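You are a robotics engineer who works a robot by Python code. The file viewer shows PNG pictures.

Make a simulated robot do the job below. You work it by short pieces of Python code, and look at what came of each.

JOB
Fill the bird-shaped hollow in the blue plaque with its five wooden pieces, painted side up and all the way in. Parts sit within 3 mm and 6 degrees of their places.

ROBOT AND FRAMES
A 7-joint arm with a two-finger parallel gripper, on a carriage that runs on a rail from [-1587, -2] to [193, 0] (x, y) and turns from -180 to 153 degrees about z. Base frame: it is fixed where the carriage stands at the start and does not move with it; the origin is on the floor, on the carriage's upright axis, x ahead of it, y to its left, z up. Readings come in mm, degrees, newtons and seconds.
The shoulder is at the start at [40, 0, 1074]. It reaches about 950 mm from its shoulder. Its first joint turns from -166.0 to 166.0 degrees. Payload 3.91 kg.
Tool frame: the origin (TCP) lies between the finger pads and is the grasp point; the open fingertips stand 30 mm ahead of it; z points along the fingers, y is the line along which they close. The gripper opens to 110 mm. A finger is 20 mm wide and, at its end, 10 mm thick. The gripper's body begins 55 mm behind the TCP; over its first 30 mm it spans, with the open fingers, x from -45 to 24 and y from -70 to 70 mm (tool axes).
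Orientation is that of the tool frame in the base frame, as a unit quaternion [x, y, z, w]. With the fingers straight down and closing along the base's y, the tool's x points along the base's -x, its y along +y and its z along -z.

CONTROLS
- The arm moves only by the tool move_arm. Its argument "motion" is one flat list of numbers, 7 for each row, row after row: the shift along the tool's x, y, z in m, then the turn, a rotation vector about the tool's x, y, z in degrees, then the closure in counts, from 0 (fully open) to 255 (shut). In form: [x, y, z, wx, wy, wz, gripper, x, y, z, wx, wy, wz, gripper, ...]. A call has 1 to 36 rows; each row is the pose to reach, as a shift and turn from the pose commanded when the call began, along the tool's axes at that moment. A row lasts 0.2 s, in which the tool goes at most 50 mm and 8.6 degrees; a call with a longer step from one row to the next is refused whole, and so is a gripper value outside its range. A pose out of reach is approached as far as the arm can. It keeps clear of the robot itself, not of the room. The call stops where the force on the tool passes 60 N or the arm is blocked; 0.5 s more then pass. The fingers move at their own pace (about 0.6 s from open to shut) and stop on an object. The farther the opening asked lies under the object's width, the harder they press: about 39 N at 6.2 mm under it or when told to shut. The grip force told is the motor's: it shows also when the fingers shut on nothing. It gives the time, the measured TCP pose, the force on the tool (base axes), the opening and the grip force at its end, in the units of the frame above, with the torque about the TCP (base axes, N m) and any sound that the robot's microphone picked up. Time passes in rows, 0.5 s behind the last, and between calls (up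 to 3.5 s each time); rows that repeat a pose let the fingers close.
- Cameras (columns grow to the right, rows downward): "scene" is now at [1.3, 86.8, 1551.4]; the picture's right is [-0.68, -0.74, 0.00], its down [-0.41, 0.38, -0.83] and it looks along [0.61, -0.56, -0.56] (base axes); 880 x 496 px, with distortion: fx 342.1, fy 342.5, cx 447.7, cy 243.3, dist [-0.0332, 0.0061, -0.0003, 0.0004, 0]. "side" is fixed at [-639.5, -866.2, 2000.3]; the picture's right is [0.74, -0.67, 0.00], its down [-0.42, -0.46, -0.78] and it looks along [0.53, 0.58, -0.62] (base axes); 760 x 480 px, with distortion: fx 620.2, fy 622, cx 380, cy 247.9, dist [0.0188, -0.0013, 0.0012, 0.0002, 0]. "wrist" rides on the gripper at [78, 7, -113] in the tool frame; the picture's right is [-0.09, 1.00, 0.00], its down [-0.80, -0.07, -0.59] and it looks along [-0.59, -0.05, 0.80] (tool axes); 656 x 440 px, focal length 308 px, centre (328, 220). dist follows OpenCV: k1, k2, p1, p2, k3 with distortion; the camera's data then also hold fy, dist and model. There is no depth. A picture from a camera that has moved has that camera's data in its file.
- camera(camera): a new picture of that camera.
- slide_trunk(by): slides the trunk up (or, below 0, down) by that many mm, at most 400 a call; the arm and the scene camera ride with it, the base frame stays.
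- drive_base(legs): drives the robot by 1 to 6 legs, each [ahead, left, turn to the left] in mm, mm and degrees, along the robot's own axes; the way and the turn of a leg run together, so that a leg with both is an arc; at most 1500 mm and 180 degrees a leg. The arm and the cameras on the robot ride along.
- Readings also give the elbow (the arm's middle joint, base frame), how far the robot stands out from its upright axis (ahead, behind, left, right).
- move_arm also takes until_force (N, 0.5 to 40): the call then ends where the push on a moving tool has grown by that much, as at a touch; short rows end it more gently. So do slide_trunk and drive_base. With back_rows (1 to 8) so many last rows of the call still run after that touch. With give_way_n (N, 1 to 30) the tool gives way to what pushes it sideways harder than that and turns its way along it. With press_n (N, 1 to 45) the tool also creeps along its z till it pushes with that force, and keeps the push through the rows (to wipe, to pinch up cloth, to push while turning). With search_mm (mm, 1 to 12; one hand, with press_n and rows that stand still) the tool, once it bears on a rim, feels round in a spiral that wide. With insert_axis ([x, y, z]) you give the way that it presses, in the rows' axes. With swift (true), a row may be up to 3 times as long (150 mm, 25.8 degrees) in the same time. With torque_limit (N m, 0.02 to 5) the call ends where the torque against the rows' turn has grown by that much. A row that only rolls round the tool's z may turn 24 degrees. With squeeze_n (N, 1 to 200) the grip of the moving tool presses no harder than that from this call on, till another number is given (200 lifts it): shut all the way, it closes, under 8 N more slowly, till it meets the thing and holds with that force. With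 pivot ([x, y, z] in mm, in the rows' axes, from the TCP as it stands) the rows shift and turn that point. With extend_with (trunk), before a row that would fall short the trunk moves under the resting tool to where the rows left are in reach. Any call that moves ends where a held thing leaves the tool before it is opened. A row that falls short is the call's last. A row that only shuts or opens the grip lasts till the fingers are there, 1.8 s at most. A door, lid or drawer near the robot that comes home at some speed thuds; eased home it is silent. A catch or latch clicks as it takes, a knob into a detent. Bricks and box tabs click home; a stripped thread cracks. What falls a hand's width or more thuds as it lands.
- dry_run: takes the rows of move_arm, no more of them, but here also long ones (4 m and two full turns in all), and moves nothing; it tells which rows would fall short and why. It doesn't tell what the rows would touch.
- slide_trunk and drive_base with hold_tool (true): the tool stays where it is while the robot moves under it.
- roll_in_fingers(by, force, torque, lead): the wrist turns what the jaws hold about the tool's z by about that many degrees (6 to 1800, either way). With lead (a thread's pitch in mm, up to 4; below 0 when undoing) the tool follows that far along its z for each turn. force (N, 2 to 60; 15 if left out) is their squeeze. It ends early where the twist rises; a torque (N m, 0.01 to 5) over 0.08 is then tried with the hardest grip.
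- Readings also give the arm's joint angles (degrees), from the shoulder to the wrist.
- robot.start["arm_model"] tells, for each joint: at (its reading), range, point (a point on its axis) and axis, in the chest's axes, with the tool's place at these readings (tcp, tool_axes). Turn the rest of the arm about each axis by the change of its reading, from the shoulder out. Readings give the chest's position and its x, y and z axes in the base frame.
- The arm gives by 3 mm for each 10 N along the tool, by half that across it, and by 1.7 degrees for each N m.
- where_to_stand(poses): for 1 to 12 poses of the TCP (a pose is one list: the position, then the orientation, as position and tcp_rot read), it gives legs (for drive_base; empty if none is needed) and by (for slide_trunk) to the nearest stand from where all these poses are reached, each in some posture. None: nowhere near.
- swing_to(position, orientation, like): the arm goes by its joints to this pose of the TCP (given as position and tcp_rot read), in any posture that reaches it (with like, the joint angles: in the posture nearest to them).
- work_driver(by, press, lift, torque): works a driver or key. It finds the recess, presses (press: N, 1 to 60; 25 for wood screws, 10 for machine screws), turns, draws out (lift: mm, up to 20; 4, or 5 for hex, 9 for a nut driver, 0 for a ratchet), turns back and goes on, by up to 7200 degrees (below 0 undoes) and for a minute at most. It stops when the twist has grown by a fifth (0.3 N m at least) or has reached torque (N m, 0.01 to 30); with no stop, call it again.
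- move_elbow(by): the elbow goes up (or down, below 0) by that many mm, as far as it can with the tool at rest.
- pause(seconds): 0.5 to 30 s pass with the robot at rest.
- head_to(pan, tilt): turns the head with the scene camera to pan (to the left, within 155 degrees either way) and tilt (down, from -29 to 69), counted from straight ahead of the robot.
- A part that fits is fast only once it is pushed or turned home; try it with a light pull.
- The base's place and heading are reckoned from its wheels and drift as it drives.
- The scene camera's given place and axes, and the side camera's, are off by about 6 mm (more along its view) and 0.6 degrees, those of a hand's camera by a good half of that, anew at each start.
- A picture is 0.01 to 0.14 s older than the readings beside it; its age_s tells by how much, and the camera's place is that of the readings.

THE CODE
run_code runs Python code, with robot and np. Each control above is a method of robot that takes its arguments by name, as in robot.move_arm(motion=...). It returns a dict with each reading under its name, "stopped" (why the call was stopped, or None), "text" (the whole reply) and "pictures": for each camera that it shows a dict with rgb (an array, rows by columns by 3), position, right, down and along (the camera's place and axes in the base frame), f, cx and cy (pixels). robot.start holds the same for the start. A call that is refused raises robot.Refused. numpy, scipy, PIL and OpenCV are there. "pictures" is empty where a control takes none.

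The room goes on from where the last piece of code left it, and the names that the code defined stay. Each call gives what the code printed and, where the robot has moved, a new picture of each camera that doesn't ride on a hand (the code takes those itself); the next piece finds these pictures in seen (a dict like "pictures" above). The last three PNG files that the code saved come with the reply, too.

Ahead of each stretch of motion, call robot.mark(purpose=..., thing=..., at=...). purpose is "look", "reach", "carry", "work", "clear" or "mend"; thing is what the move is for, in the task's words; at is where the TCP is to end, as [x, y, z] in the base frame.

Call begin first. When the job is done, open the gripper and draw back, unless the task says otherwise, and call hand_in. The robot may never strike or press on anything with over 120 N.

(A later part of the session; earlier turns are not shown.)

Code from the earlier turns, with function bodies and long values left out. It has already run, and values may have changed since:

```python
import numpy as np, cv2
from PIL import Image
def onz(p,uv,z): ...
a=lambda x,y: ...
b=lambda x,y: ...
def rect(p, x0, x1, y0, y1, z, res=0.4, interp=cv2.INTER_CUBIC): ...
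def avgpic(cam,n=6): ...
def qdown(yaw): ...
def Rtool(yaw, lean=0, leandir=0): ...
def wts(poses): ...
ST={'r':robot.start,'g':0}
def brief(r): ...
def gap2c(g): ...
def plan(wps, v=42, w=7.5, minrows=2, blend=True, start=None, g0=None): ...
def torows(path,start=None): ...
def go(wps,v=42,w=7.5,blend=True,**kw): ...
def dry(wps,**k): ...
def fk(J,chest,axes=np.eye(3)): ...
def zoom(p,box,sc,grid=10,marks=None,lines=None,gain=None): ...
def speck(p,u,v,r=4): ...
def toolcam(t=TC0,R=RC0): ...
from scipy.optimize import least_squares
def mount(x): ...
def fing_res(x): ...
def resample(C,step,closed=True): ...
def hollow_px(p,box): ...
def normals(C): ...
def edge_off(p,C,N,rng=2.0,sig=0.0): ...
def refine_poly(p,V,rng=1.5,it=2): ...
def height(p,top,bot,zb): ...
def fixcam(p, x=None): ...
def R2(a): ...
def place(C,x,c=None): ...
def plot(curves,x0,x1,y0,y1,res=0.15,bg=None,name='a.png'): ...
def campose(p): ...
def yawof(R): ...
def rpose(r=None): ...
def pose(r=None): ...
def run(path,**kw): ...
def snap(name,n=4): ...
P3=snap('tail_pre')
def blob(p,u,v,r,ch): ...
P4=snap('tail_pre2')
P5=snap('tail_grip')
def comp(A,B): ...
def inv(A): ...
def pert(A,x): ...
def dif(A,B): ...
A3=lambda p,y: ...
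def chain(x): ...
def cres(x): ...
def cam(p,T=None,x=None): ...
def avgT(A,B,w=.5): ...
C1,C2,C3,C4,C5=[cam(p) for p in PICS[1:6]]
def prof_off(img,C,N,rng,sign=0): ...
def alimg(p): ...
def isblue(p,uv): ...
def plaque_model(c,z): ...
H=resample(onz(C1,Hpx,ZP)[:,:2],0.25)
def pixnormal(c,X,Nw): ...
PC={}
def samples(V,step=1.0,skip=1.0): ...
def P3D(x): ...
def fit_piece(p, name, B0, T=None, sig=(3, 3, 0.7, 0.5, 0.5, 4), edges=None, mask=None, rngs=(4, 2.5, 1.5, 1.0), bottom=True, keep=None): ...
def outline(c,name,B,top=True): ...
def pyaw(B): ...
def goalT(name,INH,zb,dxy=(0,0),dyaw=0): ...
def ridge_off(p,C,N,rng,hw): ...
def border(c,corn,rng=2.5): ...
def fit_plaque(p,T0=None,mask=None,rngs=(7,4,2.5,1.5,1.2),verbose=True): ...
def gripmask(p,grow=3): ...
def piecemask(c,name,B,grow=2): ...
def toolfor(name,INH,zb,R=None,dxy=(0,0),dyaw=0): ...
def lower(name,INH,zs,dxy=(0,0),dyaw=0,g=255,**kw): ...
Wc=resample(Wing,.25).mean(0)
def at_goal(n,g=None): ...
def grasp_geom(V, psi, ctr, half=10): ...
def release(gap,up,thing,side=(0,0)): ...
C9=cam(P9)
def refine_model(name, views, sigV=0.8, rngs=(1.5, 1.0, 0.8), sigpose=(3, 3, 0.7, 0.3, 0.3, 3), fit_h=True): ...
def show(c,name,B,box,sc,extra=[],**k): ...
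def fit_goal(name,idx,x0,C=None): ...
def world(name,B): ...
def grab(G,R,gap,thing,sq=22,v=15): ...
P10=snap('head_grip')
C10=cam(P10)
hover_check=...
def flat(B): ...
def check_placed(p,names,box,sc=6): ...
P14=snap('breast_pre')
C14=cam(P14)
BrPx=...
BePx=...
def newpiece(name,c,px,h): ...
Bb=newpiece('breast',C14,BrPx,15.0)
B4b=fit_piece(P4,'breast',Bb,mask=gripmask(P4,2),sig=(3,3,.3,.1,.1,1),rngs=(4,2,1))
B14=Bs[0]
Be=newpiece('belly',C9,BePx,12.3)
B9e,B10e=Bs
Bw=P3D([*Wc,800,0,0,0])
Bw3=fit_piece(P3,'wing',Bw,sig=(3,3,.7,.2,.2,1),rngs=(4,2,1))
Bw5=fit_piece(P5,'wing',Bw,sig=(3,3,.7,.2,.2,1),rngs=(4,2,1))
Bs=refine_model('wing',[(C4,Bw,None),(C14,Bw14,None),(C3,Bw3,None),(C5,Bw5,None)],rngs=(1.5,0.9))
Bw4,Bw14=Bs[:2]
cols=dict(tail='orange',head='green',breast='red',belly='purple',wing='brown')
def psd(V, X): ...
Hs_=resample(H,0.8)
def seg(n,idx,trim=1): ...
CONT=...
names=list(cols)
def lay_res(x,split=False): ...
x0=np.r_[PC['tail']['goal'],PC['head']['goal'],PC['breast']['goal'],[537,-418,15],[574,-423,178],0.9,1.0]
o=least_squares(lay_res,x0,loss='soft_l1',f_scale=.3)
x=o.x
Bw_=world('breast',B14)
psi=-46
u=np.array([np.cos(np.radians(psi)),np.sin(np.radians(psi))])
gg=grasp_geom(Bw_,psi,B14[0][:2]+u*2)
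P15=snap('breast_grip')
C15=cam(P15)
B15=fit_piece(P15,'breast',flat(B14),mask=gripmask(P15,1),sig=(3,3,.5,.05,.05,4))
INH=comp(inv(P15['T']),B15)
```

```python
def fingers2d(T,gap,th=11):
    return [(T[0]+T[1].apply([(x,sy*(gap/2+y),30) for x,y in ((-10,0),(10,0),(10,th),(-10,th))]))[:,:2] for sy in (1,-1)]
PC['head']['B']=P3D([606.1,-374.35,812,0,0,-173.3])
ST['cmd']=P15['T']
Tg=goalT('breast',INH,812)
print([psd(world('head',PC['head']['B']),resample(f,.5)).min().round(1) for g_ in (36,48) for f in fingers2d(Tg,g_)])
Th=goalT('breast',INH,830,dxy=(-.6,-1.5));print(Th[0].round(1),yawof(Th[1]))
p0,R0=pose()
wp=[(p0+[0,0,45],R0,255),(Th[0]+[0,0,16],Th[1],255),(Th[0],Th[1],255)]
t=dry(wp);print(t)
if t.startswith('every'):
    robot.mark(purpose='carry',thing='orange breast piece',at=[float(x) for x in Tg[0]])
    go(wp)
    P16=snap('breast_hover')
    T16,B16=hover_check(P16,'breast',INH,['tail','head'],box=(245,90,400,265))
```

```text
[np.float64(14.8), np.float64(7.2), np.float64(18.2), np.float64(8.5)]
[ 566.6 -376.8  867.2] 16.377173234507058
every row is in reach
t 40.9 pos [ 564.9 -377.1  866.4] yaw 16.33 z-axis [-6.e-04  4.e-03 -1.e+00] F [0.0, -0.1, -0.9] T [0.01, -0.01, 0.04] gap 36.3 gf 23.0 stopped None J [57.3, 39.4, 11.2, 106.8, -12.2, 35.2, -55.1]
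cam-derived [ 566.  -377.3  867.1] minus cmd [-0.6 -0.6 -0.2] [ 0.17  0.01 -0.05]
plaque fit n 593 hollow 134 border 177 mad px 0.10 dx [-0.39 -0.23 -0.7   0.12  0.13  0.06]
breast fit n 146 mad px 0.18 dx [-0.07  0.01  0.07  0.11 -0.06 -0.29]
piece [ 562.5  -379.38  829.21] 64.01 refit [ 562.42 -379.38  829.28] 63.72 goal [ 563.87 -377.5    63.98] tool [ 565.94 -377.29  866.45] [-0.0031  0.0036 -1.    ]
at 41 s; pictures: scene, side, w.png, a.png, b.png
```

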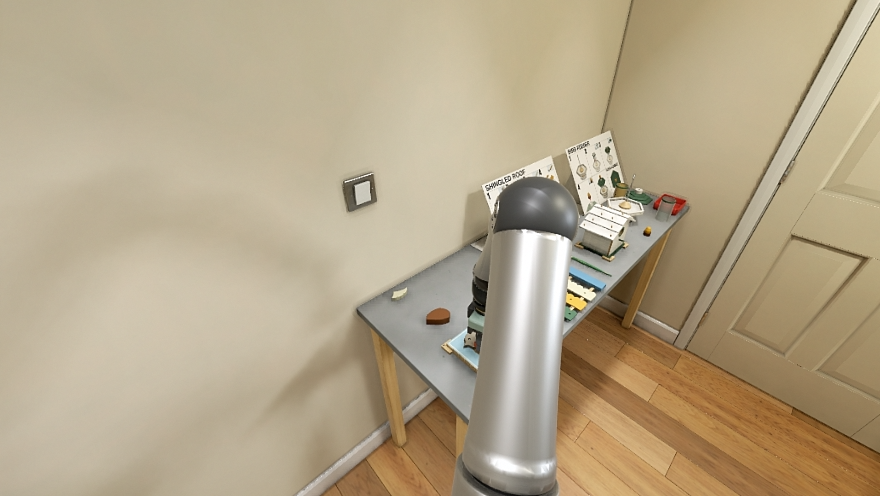

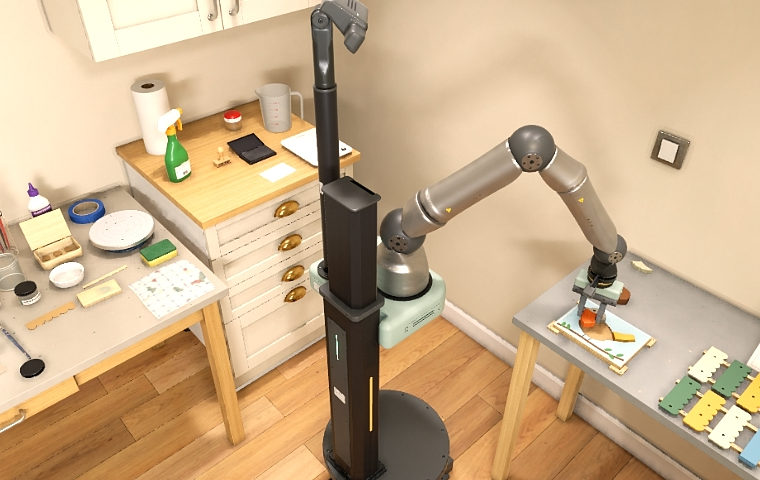

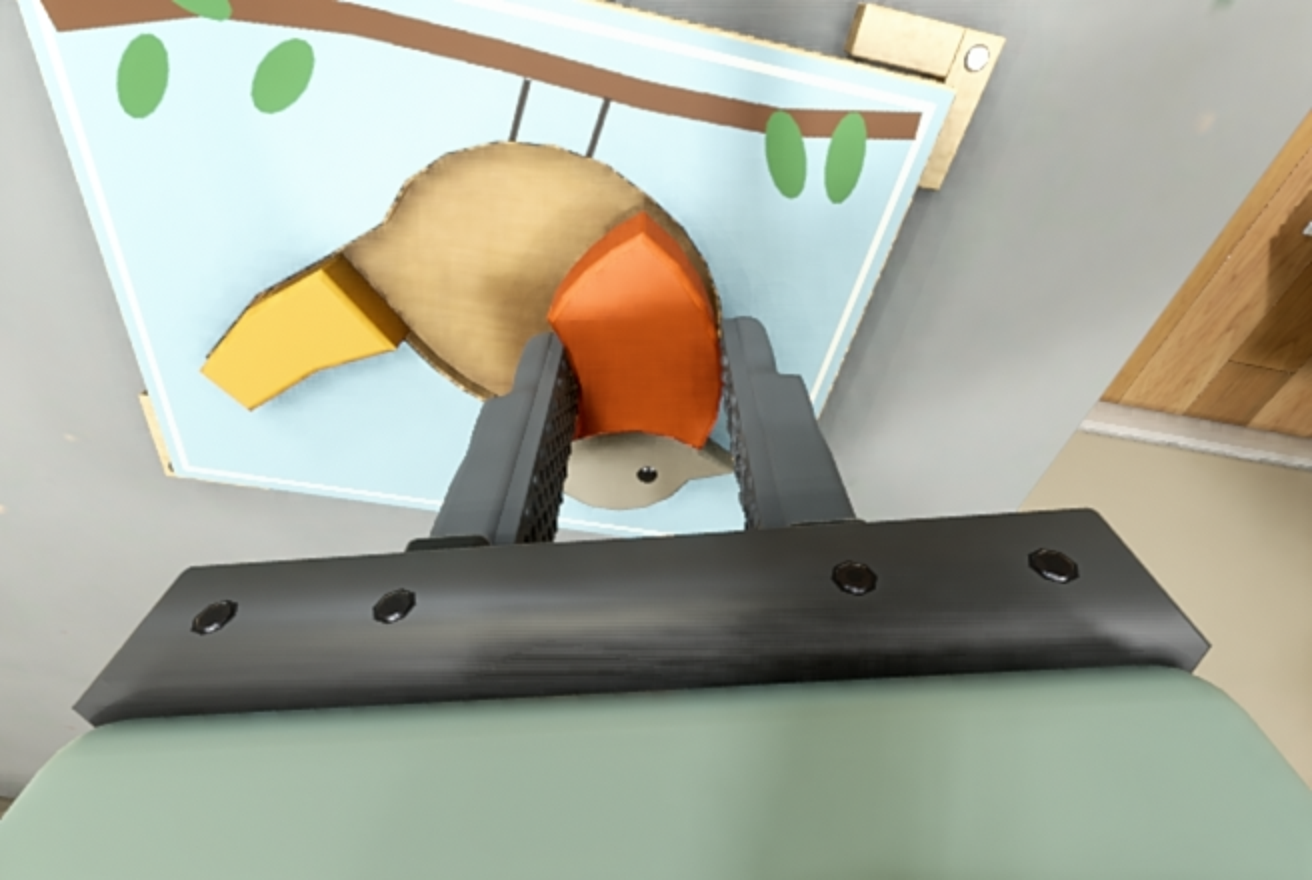

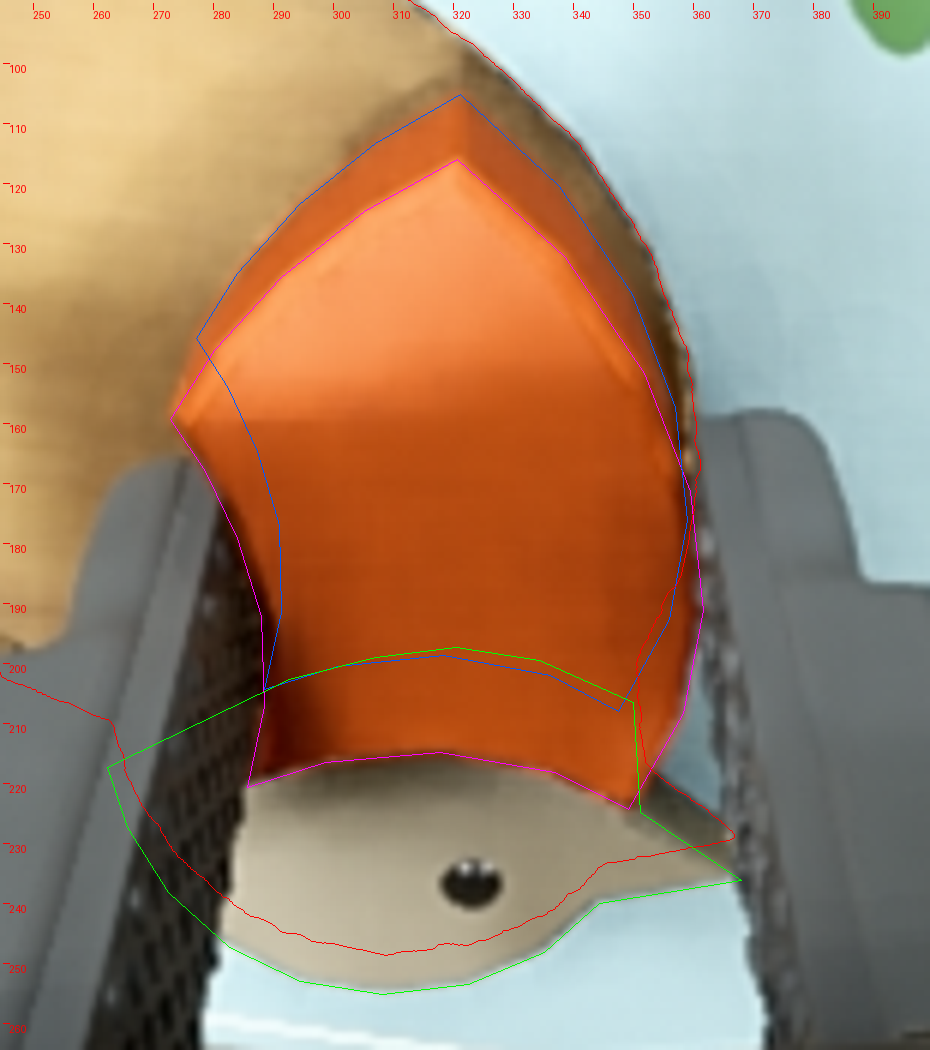

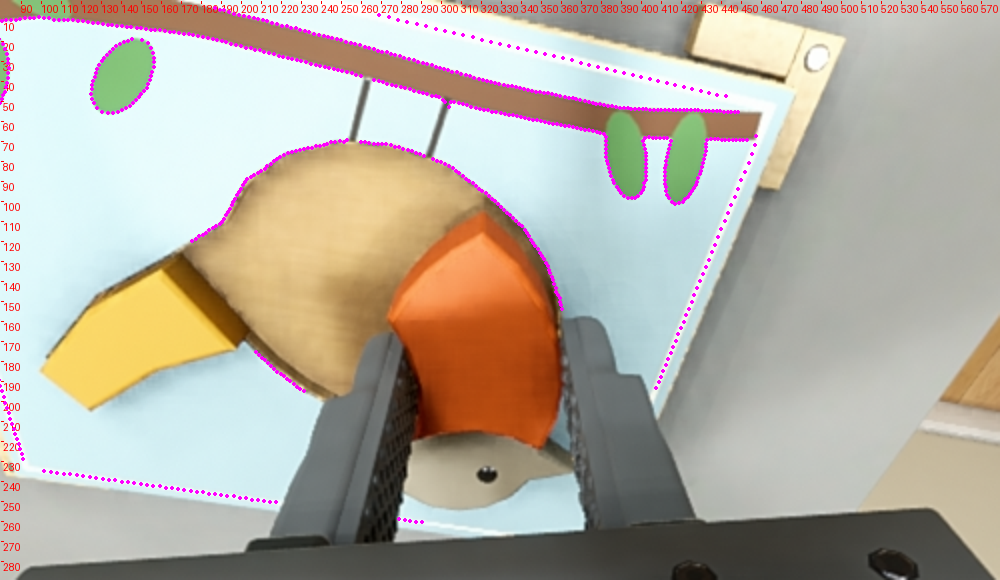

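```python
ST['cmd']=T16
steps=[(827.5,-.8,-1.5),(825,-.6,-1.3),(822.5,-.5,-1.15),(820,-.4,-1.0),(818,-.3,-.85),(816.5,-.25,-.7),(815.2,-.2,-.5),(814,-.05,-.15),(813,.1,.2),(812,.1,.25),(811.2,.1,.25),(810.4,.1,.25),(809.7,.1,.25),(809.2,.1,.25),(809.2,.1,.25)]
r=run([(*goalT('breast',INH,z,(dx,dy)),255) for z,dx,dy in steps],until_force=5)
P17=snap('breast_in')
T17,B17=hover_check(P17,'breast',INH,['tail','head'],box=(245,90,400,280))
```

```text
t 42.3 pos [ 566.8 -375.2  861.7] yaw 16.32 z-axis [ 0.0062 -0.0011 -1.    ] F [-0.2, 0.4, 0.1] T [-0.02, -0.06, -0.04] gap 36.3 gf 22.8 stopped stopped in row 4: the force on the tool changed by as much as was asked; the commanded pose now lies on the row's line, as far along as the tool got J [57.0, 39.7, 11.0, 107.1, -12.3, 34.0, -54.8]
  >> ["stopped in row 4: the force on the tool changed by as much as was asked; the commanded pose now lies on the row's line, as far along as the tool got"]
  cmd reset to [ 566.5 -376.1  862.1]
cam-derived [ 566.5 -376.1  862.1] minus cmd [0. 0. 0.] [0. 0. 0.]
plaque fit n 580 hollow 134 border 169 mad px 0.10 dx [ 0.75 -0.43  0.01  0.01  0.09  0.06]
breast fit n 145 mad px 0.12 dx [-0.15  0.03  0.25  0.05 -0.13 -0.17]
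piece [ 564.08 -378.89  824.81] 64.0 refit [ 563.93 -378.86  825.06] 63.83 goal [ 563.87 -377.5    63.98] tool [ 567.28 -376.55  862.07] [ 0.0036 -0.0028 -1.    ]
at 42 s; pictures: scene, side, w.png, a.png, b.png
```

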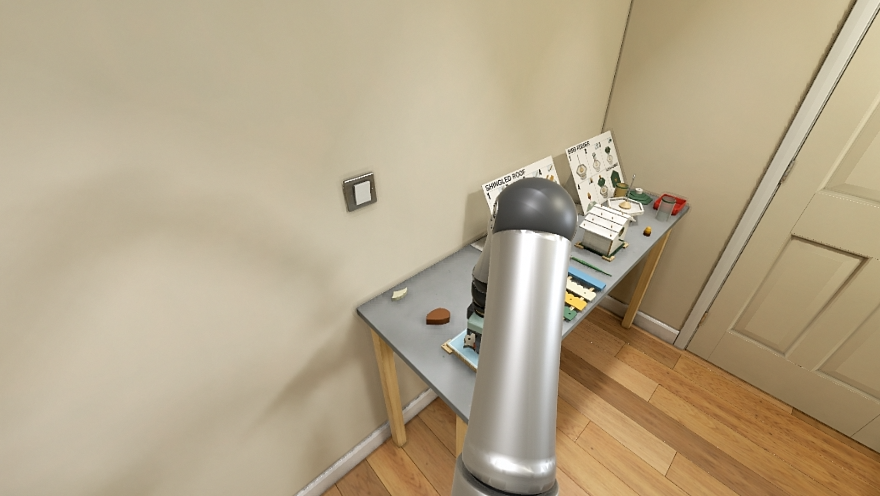

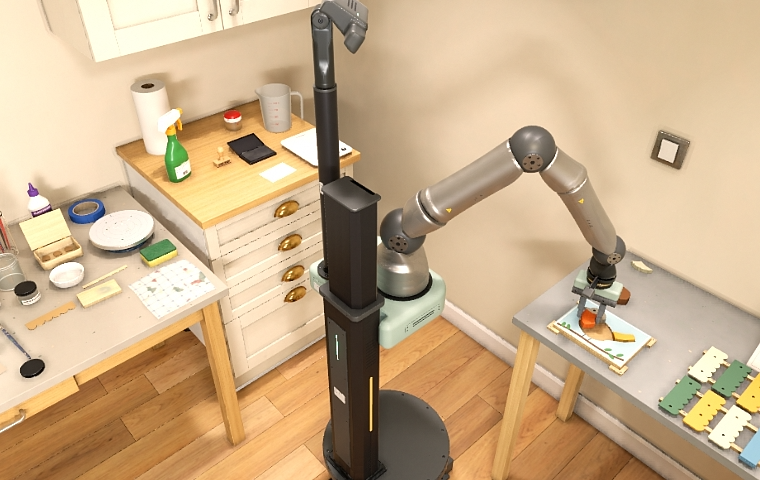

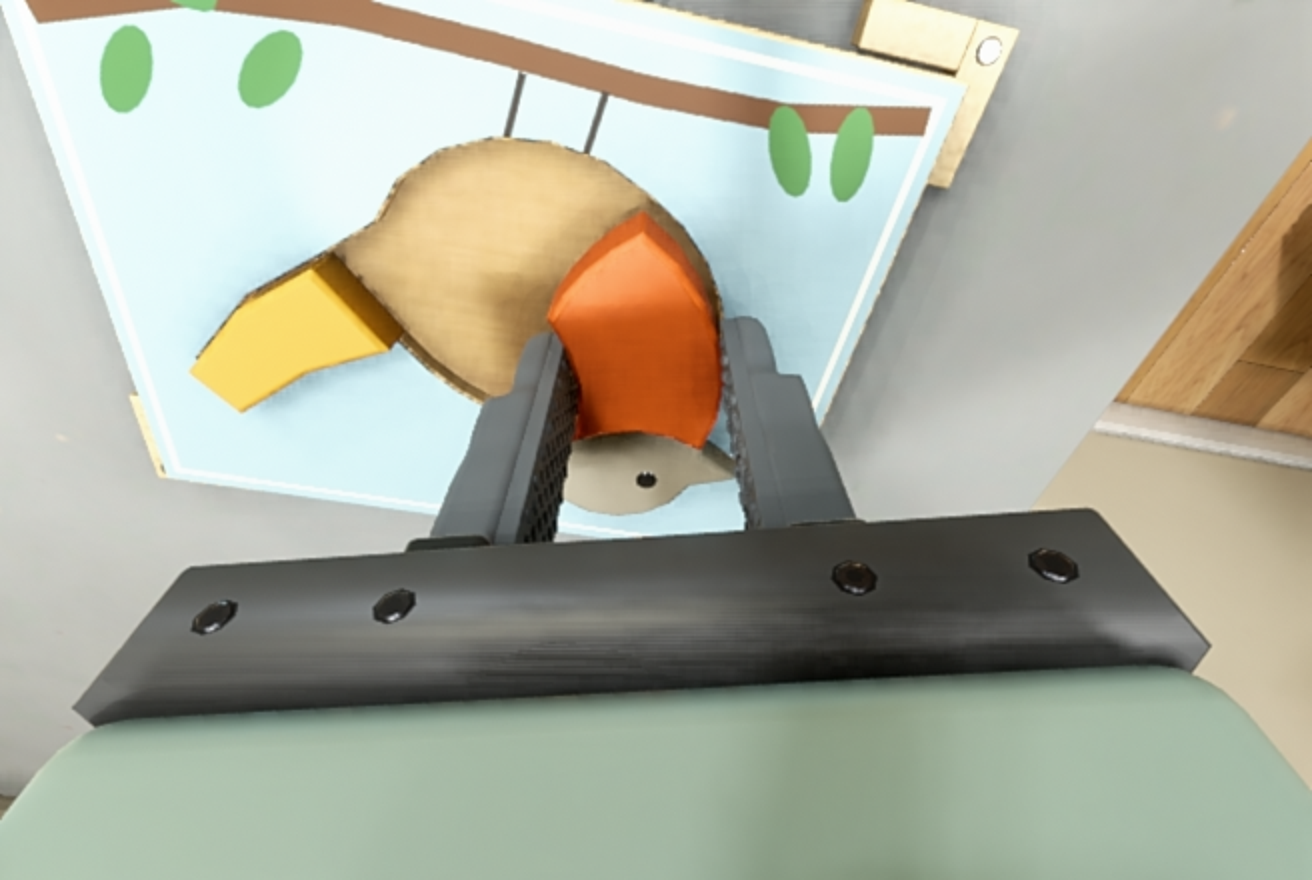

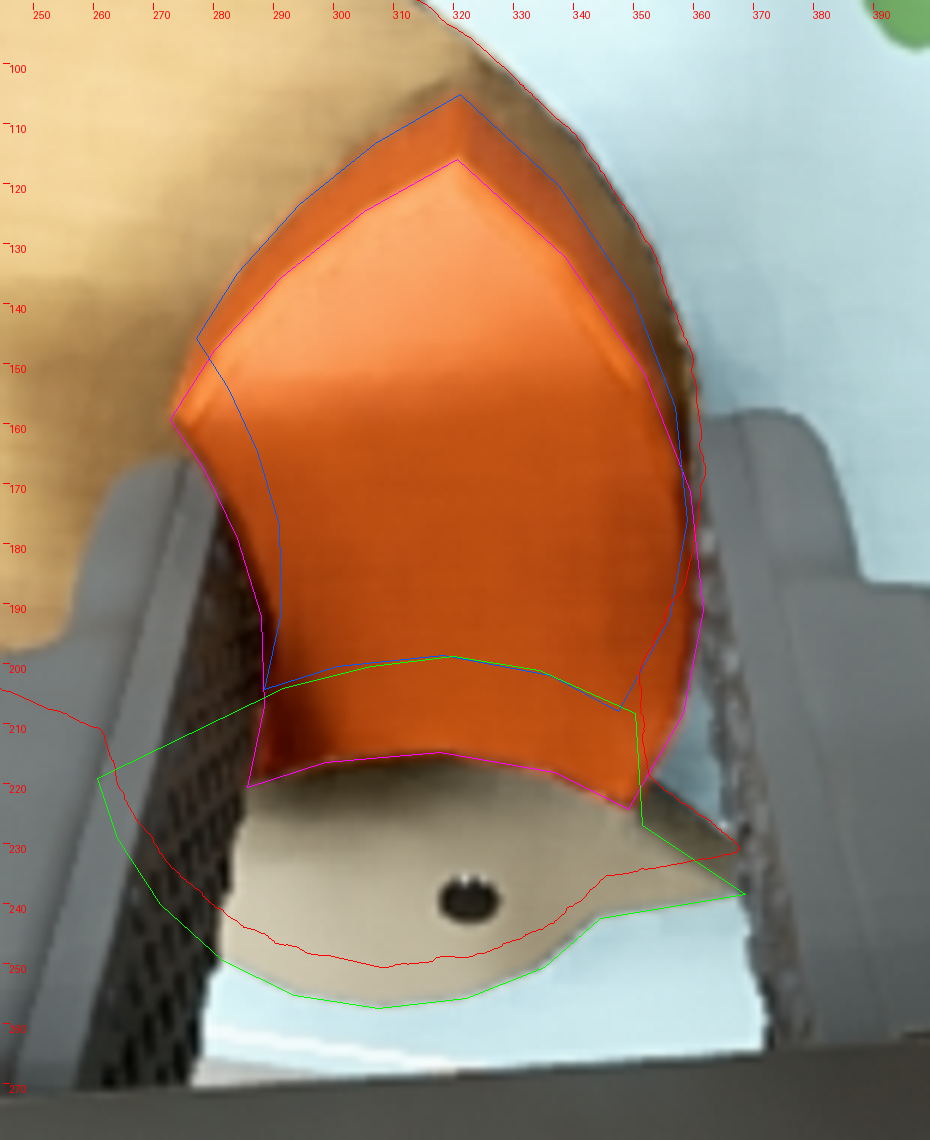

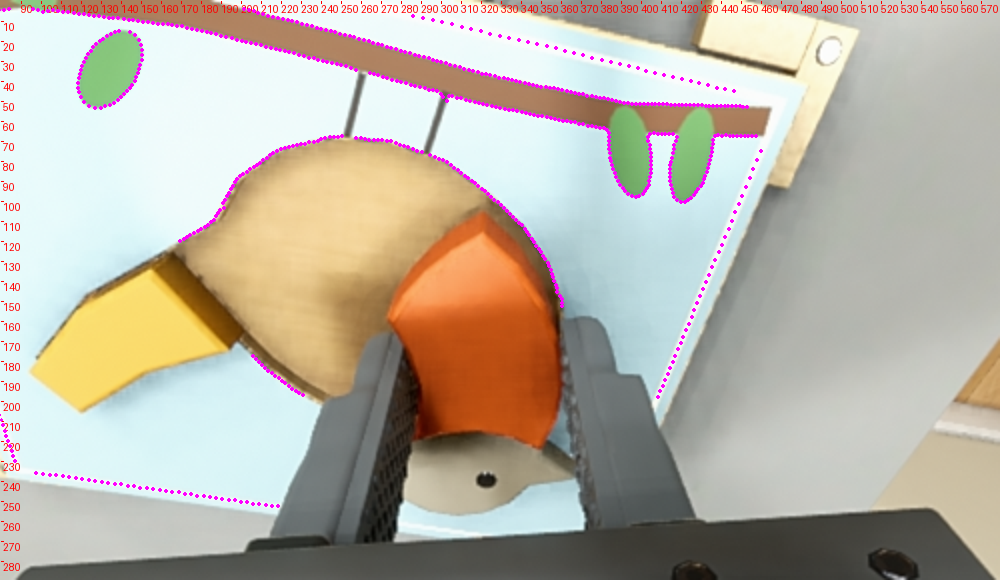

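```python
m=gripmask(P17,2)|piecemask(cam(P17),'breast',B17,3)
Bh=fit_piece(P17,'head',PC['head']['B'],sig=(2,2,.2,.05,.05,1),rngs=(2,1.2),bottom=False,mask=m);print(Bh[0].round(2),pyaw(Bh))
Bt=fit_piece(P17,'tail',PC['tail']['B'],sig=(2,2,1,.3,.3,1),rngs=(2,1.2),bottom=False,mask=m);print(Bt[0].round(2),pyaw(Bt))
PC['head']['B']=P3D([605.75,-374.35,812,0,0,-173.3])
def clear(name,g,others):
    X=resample(at_goal(name,g),0.5);d={'rim':(-psd(Hs_,X)).min()}
    for n in others: 
        W=world(n,PC[n]['B']);d[n]=min(psd(W,X).min(),psd(at_goal(name,g),W).min())
    return {k:round(float(v),2) for k,v in d.items()}
g=PC['breast']['goal']
print('now',clear('breast',np.array([564.0,-378.88,63.9]),['head']),'goal',clear('breast',g,['head']))
for dy in (-1,-2,-3,-4,-6):
    o=least_squares(lambda x:[3-v for v in (lambda d:(d['rim']-.4,d['head']))(clear('breast',g+[x[0],dy,x[1]],['head']))],[0,0],diff_step=None) if False else None
    best=max(((min(c['rim']-.4,c['head']),dx,dt,c) for dx in np.arange(-3,1.1,.25) for dt in np.arange(-2,8.1,1) for c in [clear('breast',g+[dx,dy,dt],['head'])]),key=lambda t:t[0]);print(dy,best)
    best=max(((min(c['rim']-.4,c['head']),dx,dt,c) for dx in np.arange(-3,1.1,.25) for dt in [0] for c in [clear('breast',g+[dx,dy,dt],['head'])]),key=lambda t:t[0]);print('   no turn',best)
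```

```text
head fit n 78 mad px 0.10 dx [ 0.04 -0.19 -0.    0.    0.   -0.28]
[ 606.14 -374.54  812.  ] -173.58388989472215
tail fit n 192 mad px 0.18 dx [-1.4   1.27  0.88  0.14  0.06 -0.14]
[ 585.95 -470.43  812.68] 118.65506898840091
now {'rim': 1.83, 'head': -0.45} goal {'rim': 0.66, 'head': -0.08}
-1 (0.7399999999999999, np.float64(-0.75), np.float64(1.0), {'rim': 1.14, 'head': 0.84})
   no turn (0.5, np.float64(-0.75), 0, {'rim': 0.9, 'head': 0.54})
-2 (1.18, np.float64(-1.0), np.float64(2.0), {'rim': 1.61, 'head': 1.18})
   no turn (0.49, np.float64(-1.0), 0, {'rim': 1.12, 'head': 0.49})
-3 (1.53, np.float64(-1.25), np.float64(3.0), {'rim': 2.11, 'head': 1.53})
   no turn (0.5599999999999999, np.float64(-1.5), 0, {'rim': 0.96, 'head': 0.68})
-4 (2.0300000000000002, np.float64(-1.75), np.float64(4.0), {'rim': 2.43, 'head': 2.1})
   no turn (0.64, np.float64(-1.75), 0, {'rim': 1.12, 'head': 0.64})
-6 (2.89, np.float64(-2.25), np.float64(6.0), {'rim': 3.47, 'head': 2.89})
   no turn (0.78, np.float64(-2.5), 0, {'rim': 1.35, 'head': 0.78})
at 42 s; pictures: none, as the robot has not moved
```

```python
PC['head']['B']=P3D([606.1,-374.5,812,0,0,-173.5])
ST['cmd']=T17
robot.mark(purpose='carry',thing='orange breast piece',at=[float(x) for x in goalT('breast',INH,812)[0]])
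steps=[(825.6,-.7,-2.2,1.5),(825.2,-1.5,-3,3),(823.5,-1.5,-3,3),(821,-1.4,-3,3),(818.5,-1.3,-3,3),(816.3,-1.2,-3,3),(814.6,-1.2,-3,3),(813.3,-1.2,-3,3),(812.6,-1.2,-3,3)]
r=run([(*goalT('breast',INH,z,(dx,dy),dt),255) for z,dx,dy,dt in steps],until_force=5)
P18=snap('breast_down')
T18,B18=hover_check(P18,'breast',INH,['tail','head'],box=(245,90,400,280))
```

```text
t 44.3 pos [ 565.3 -378.1  850.1] yaw 19.11 z-axis [-0.0079 -0.0013 -1.    ] F [0.3, -0.5, -0.5] T [-0.03, -0.01, -0.05] gap 36.3 gf 23.1 stopped None J [56.9, 41.3, 10.8, 106.5, -13.7, 33.7, -56.4]
cam-derived [ 565.3 -377.4  850.7] minus cmd [-0.6  0.7  0.9] [-0.16  0.35 -0.34]
plaque fit n 530 hollow 127 border 167 mad px 0.10 dx [ 0.89 -1.07  0.37 -0.08  0.36 -0.1 ]
breast fit n 143 mad px 0.10 dx [-0.14  0.12  0.04  0.02 -0.11  0.19]
piece [ 562.91 -381.3   813.45] 66.71 refit [ 562.77 -381.18  813.49] 66.9 goal [ 563.87 -377.5    63.98] tool [ 566.51 -378.82  850.66] [-0.0102 -0.0027 -0.9999]
at 44 s; pictures: scene, side, w.png, a.png, b.png
```

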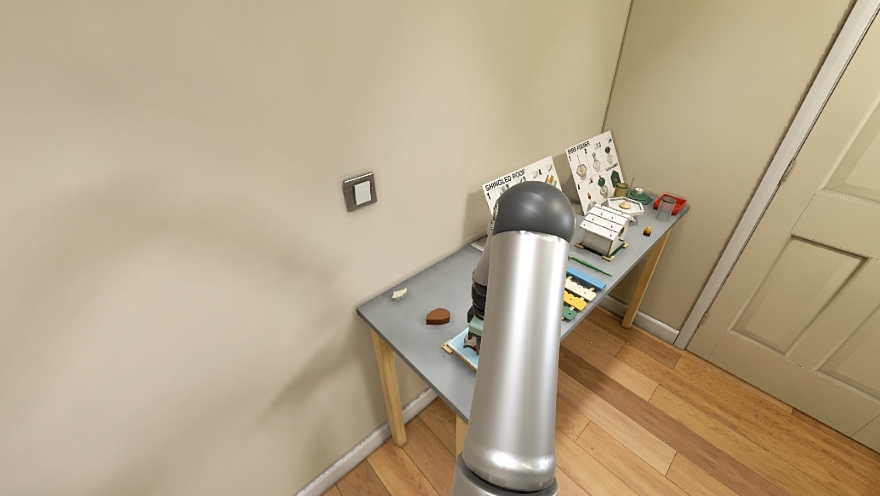

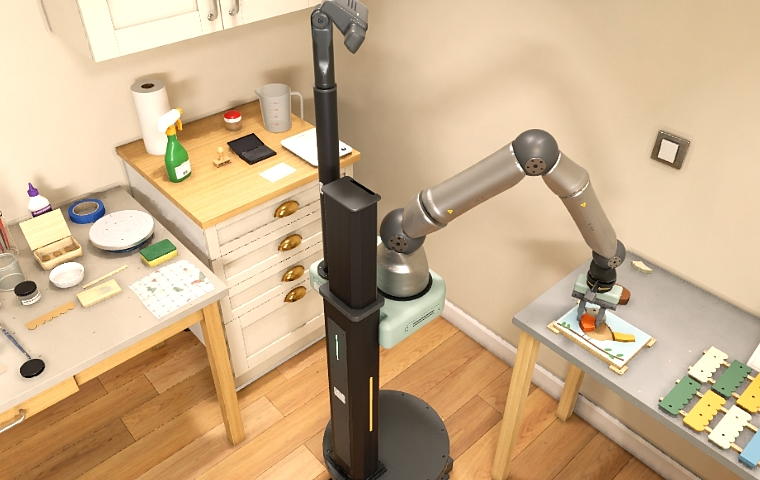

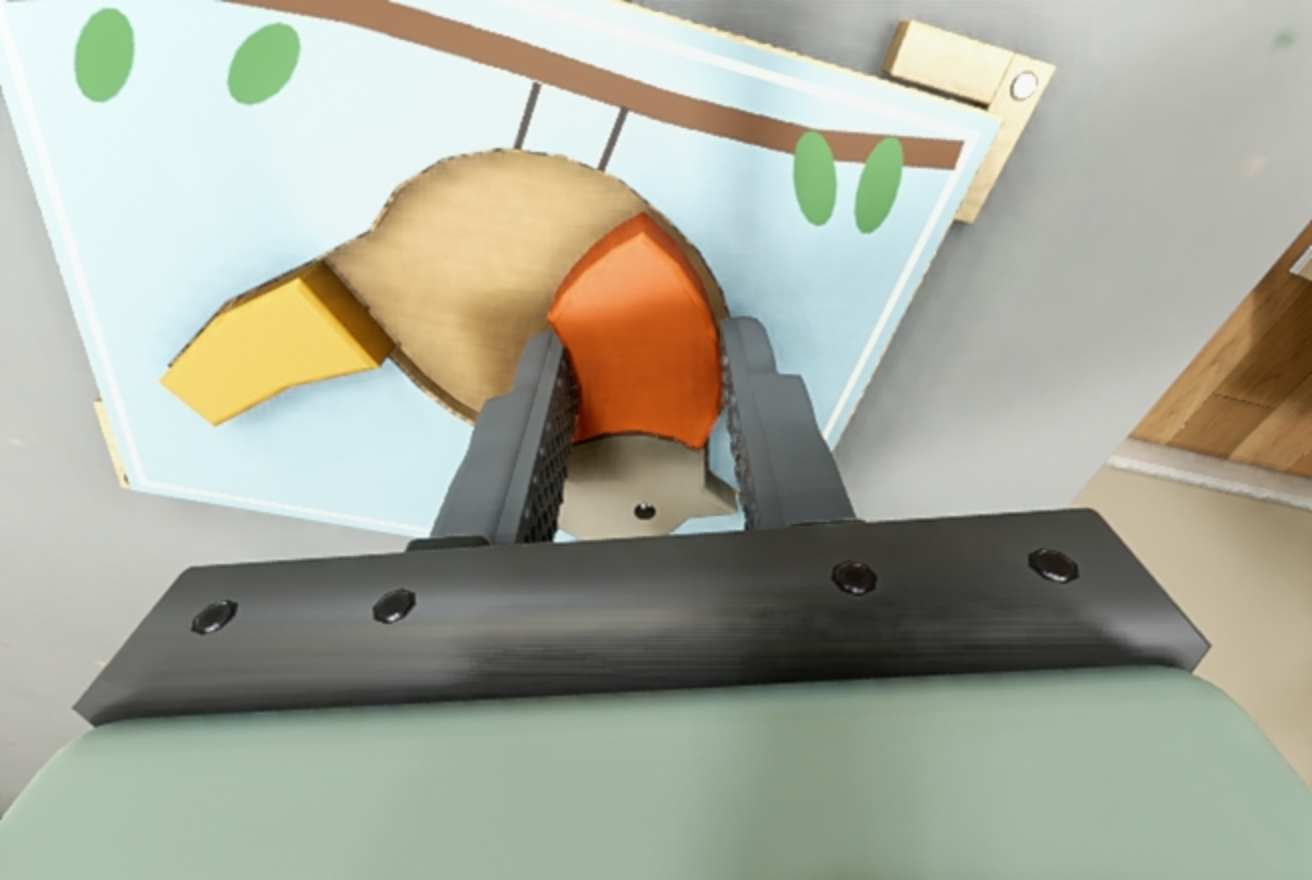

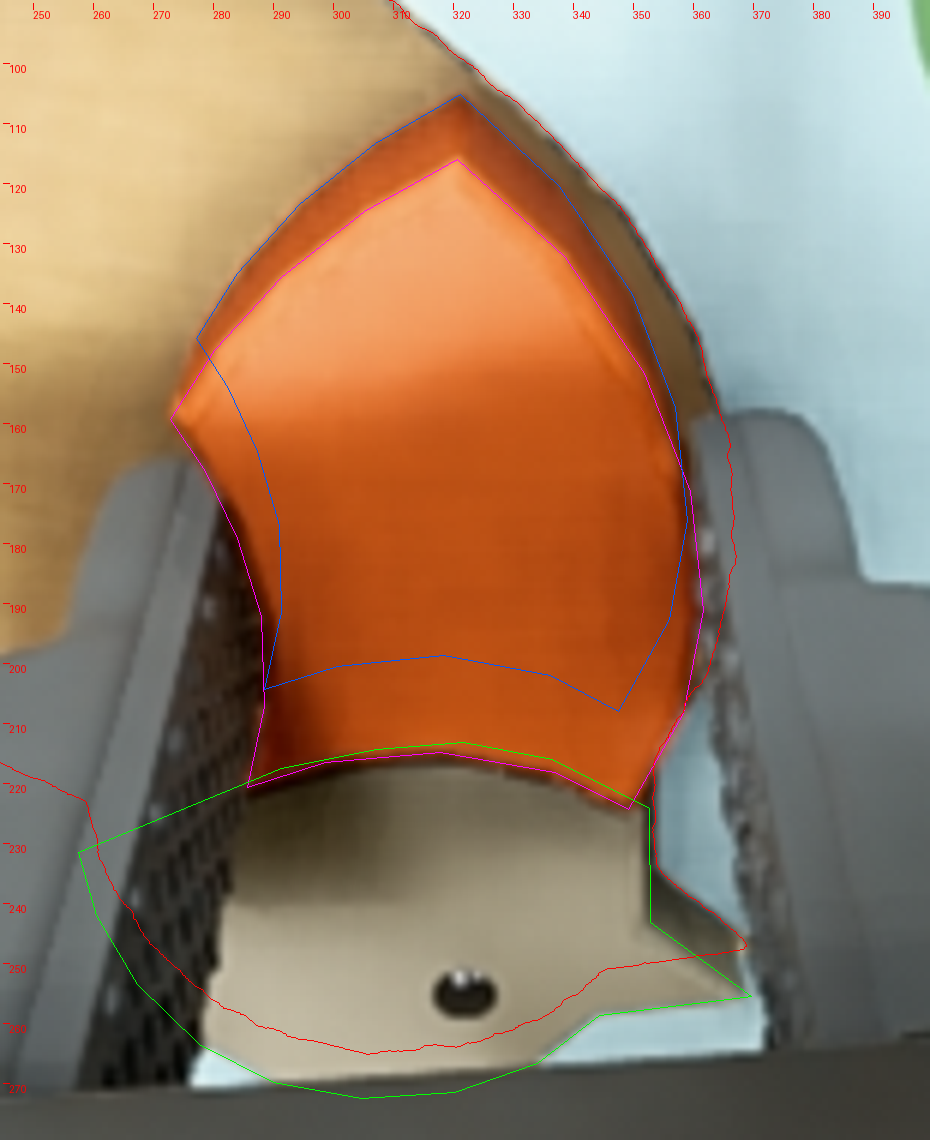

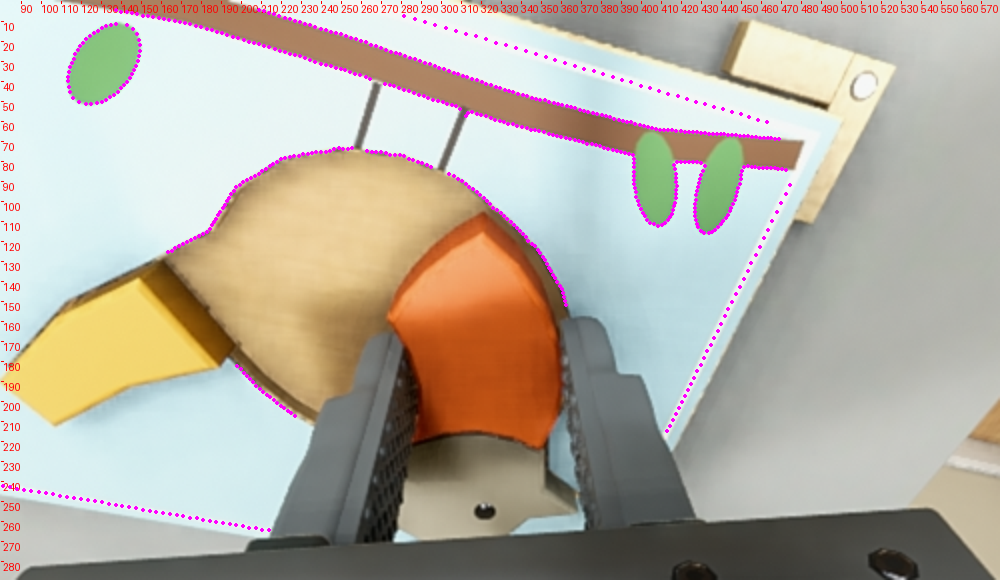

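```python
ST['cmd']=T18
steps=[(813.1,-.8,-2.7,2.1),(812.8,-.5,-1.7,1.3),(812.6,-.25,-.8,.6),(812.5,-.05,-.1,.1),(812.3,.05,.4,0),(811.8,.05,.5,0),(811.2,.05,.5,0),(811.2,.05,.5,0)]
r=run([(*goalT('breast',INH,z,(dx,dy),dt),255) for z,dx,dy,dt in steps],until_force=5)
P19=snap('breast_home')
T19,B19=hover_check(P19,'breast',INH,['tail','head'],box=(245,90,400,280))
print(clear('breast',np.r_[B19[0][:2],pyaw(B19)],['head']))
```

```text
t 46.1 pos [ 567.1 -374.8  849.5] yaw 16.55 z-axis [ 4.e-03  6.e-04 -1.e+00] F [0.3, 0.2, 3.7] T [0.0, 0.07, -0.02] gap 36.3 gf 23.1 stopped None J [56.7, 41.2, 10.7, 107.1, -12.6, 32.8, -54.8]
cam-derived [ 567.4 -374.9  850.6] minus cmd [ 0.1 -0.1  2.2] [ 0.11 -0.26  0.17]
plaque fit n 539 hollow 100 border 155 mad px 0.10 dx [-0.33 -0.17 -0.26 -0.04  0.04  0.24]
breast fit n 146 mad px 0.10 dx [-0.09  0.07 -0.09 -0.02 -0.09  0.01]
piece [ 563.72 -377.24  812.02] 64.3 refit [ 563.63 -377.17  811.93] 64.32 goal [ 563.87 -377.5    63.98] tool [ 567.01 -375.    849.27] [ 8.e-04  3.e-04 -1.e+00]
{'rim': 0.29, 'head': 0.23}
at 46 s; pictures: scene, side, w.png, a.png, b.png
```

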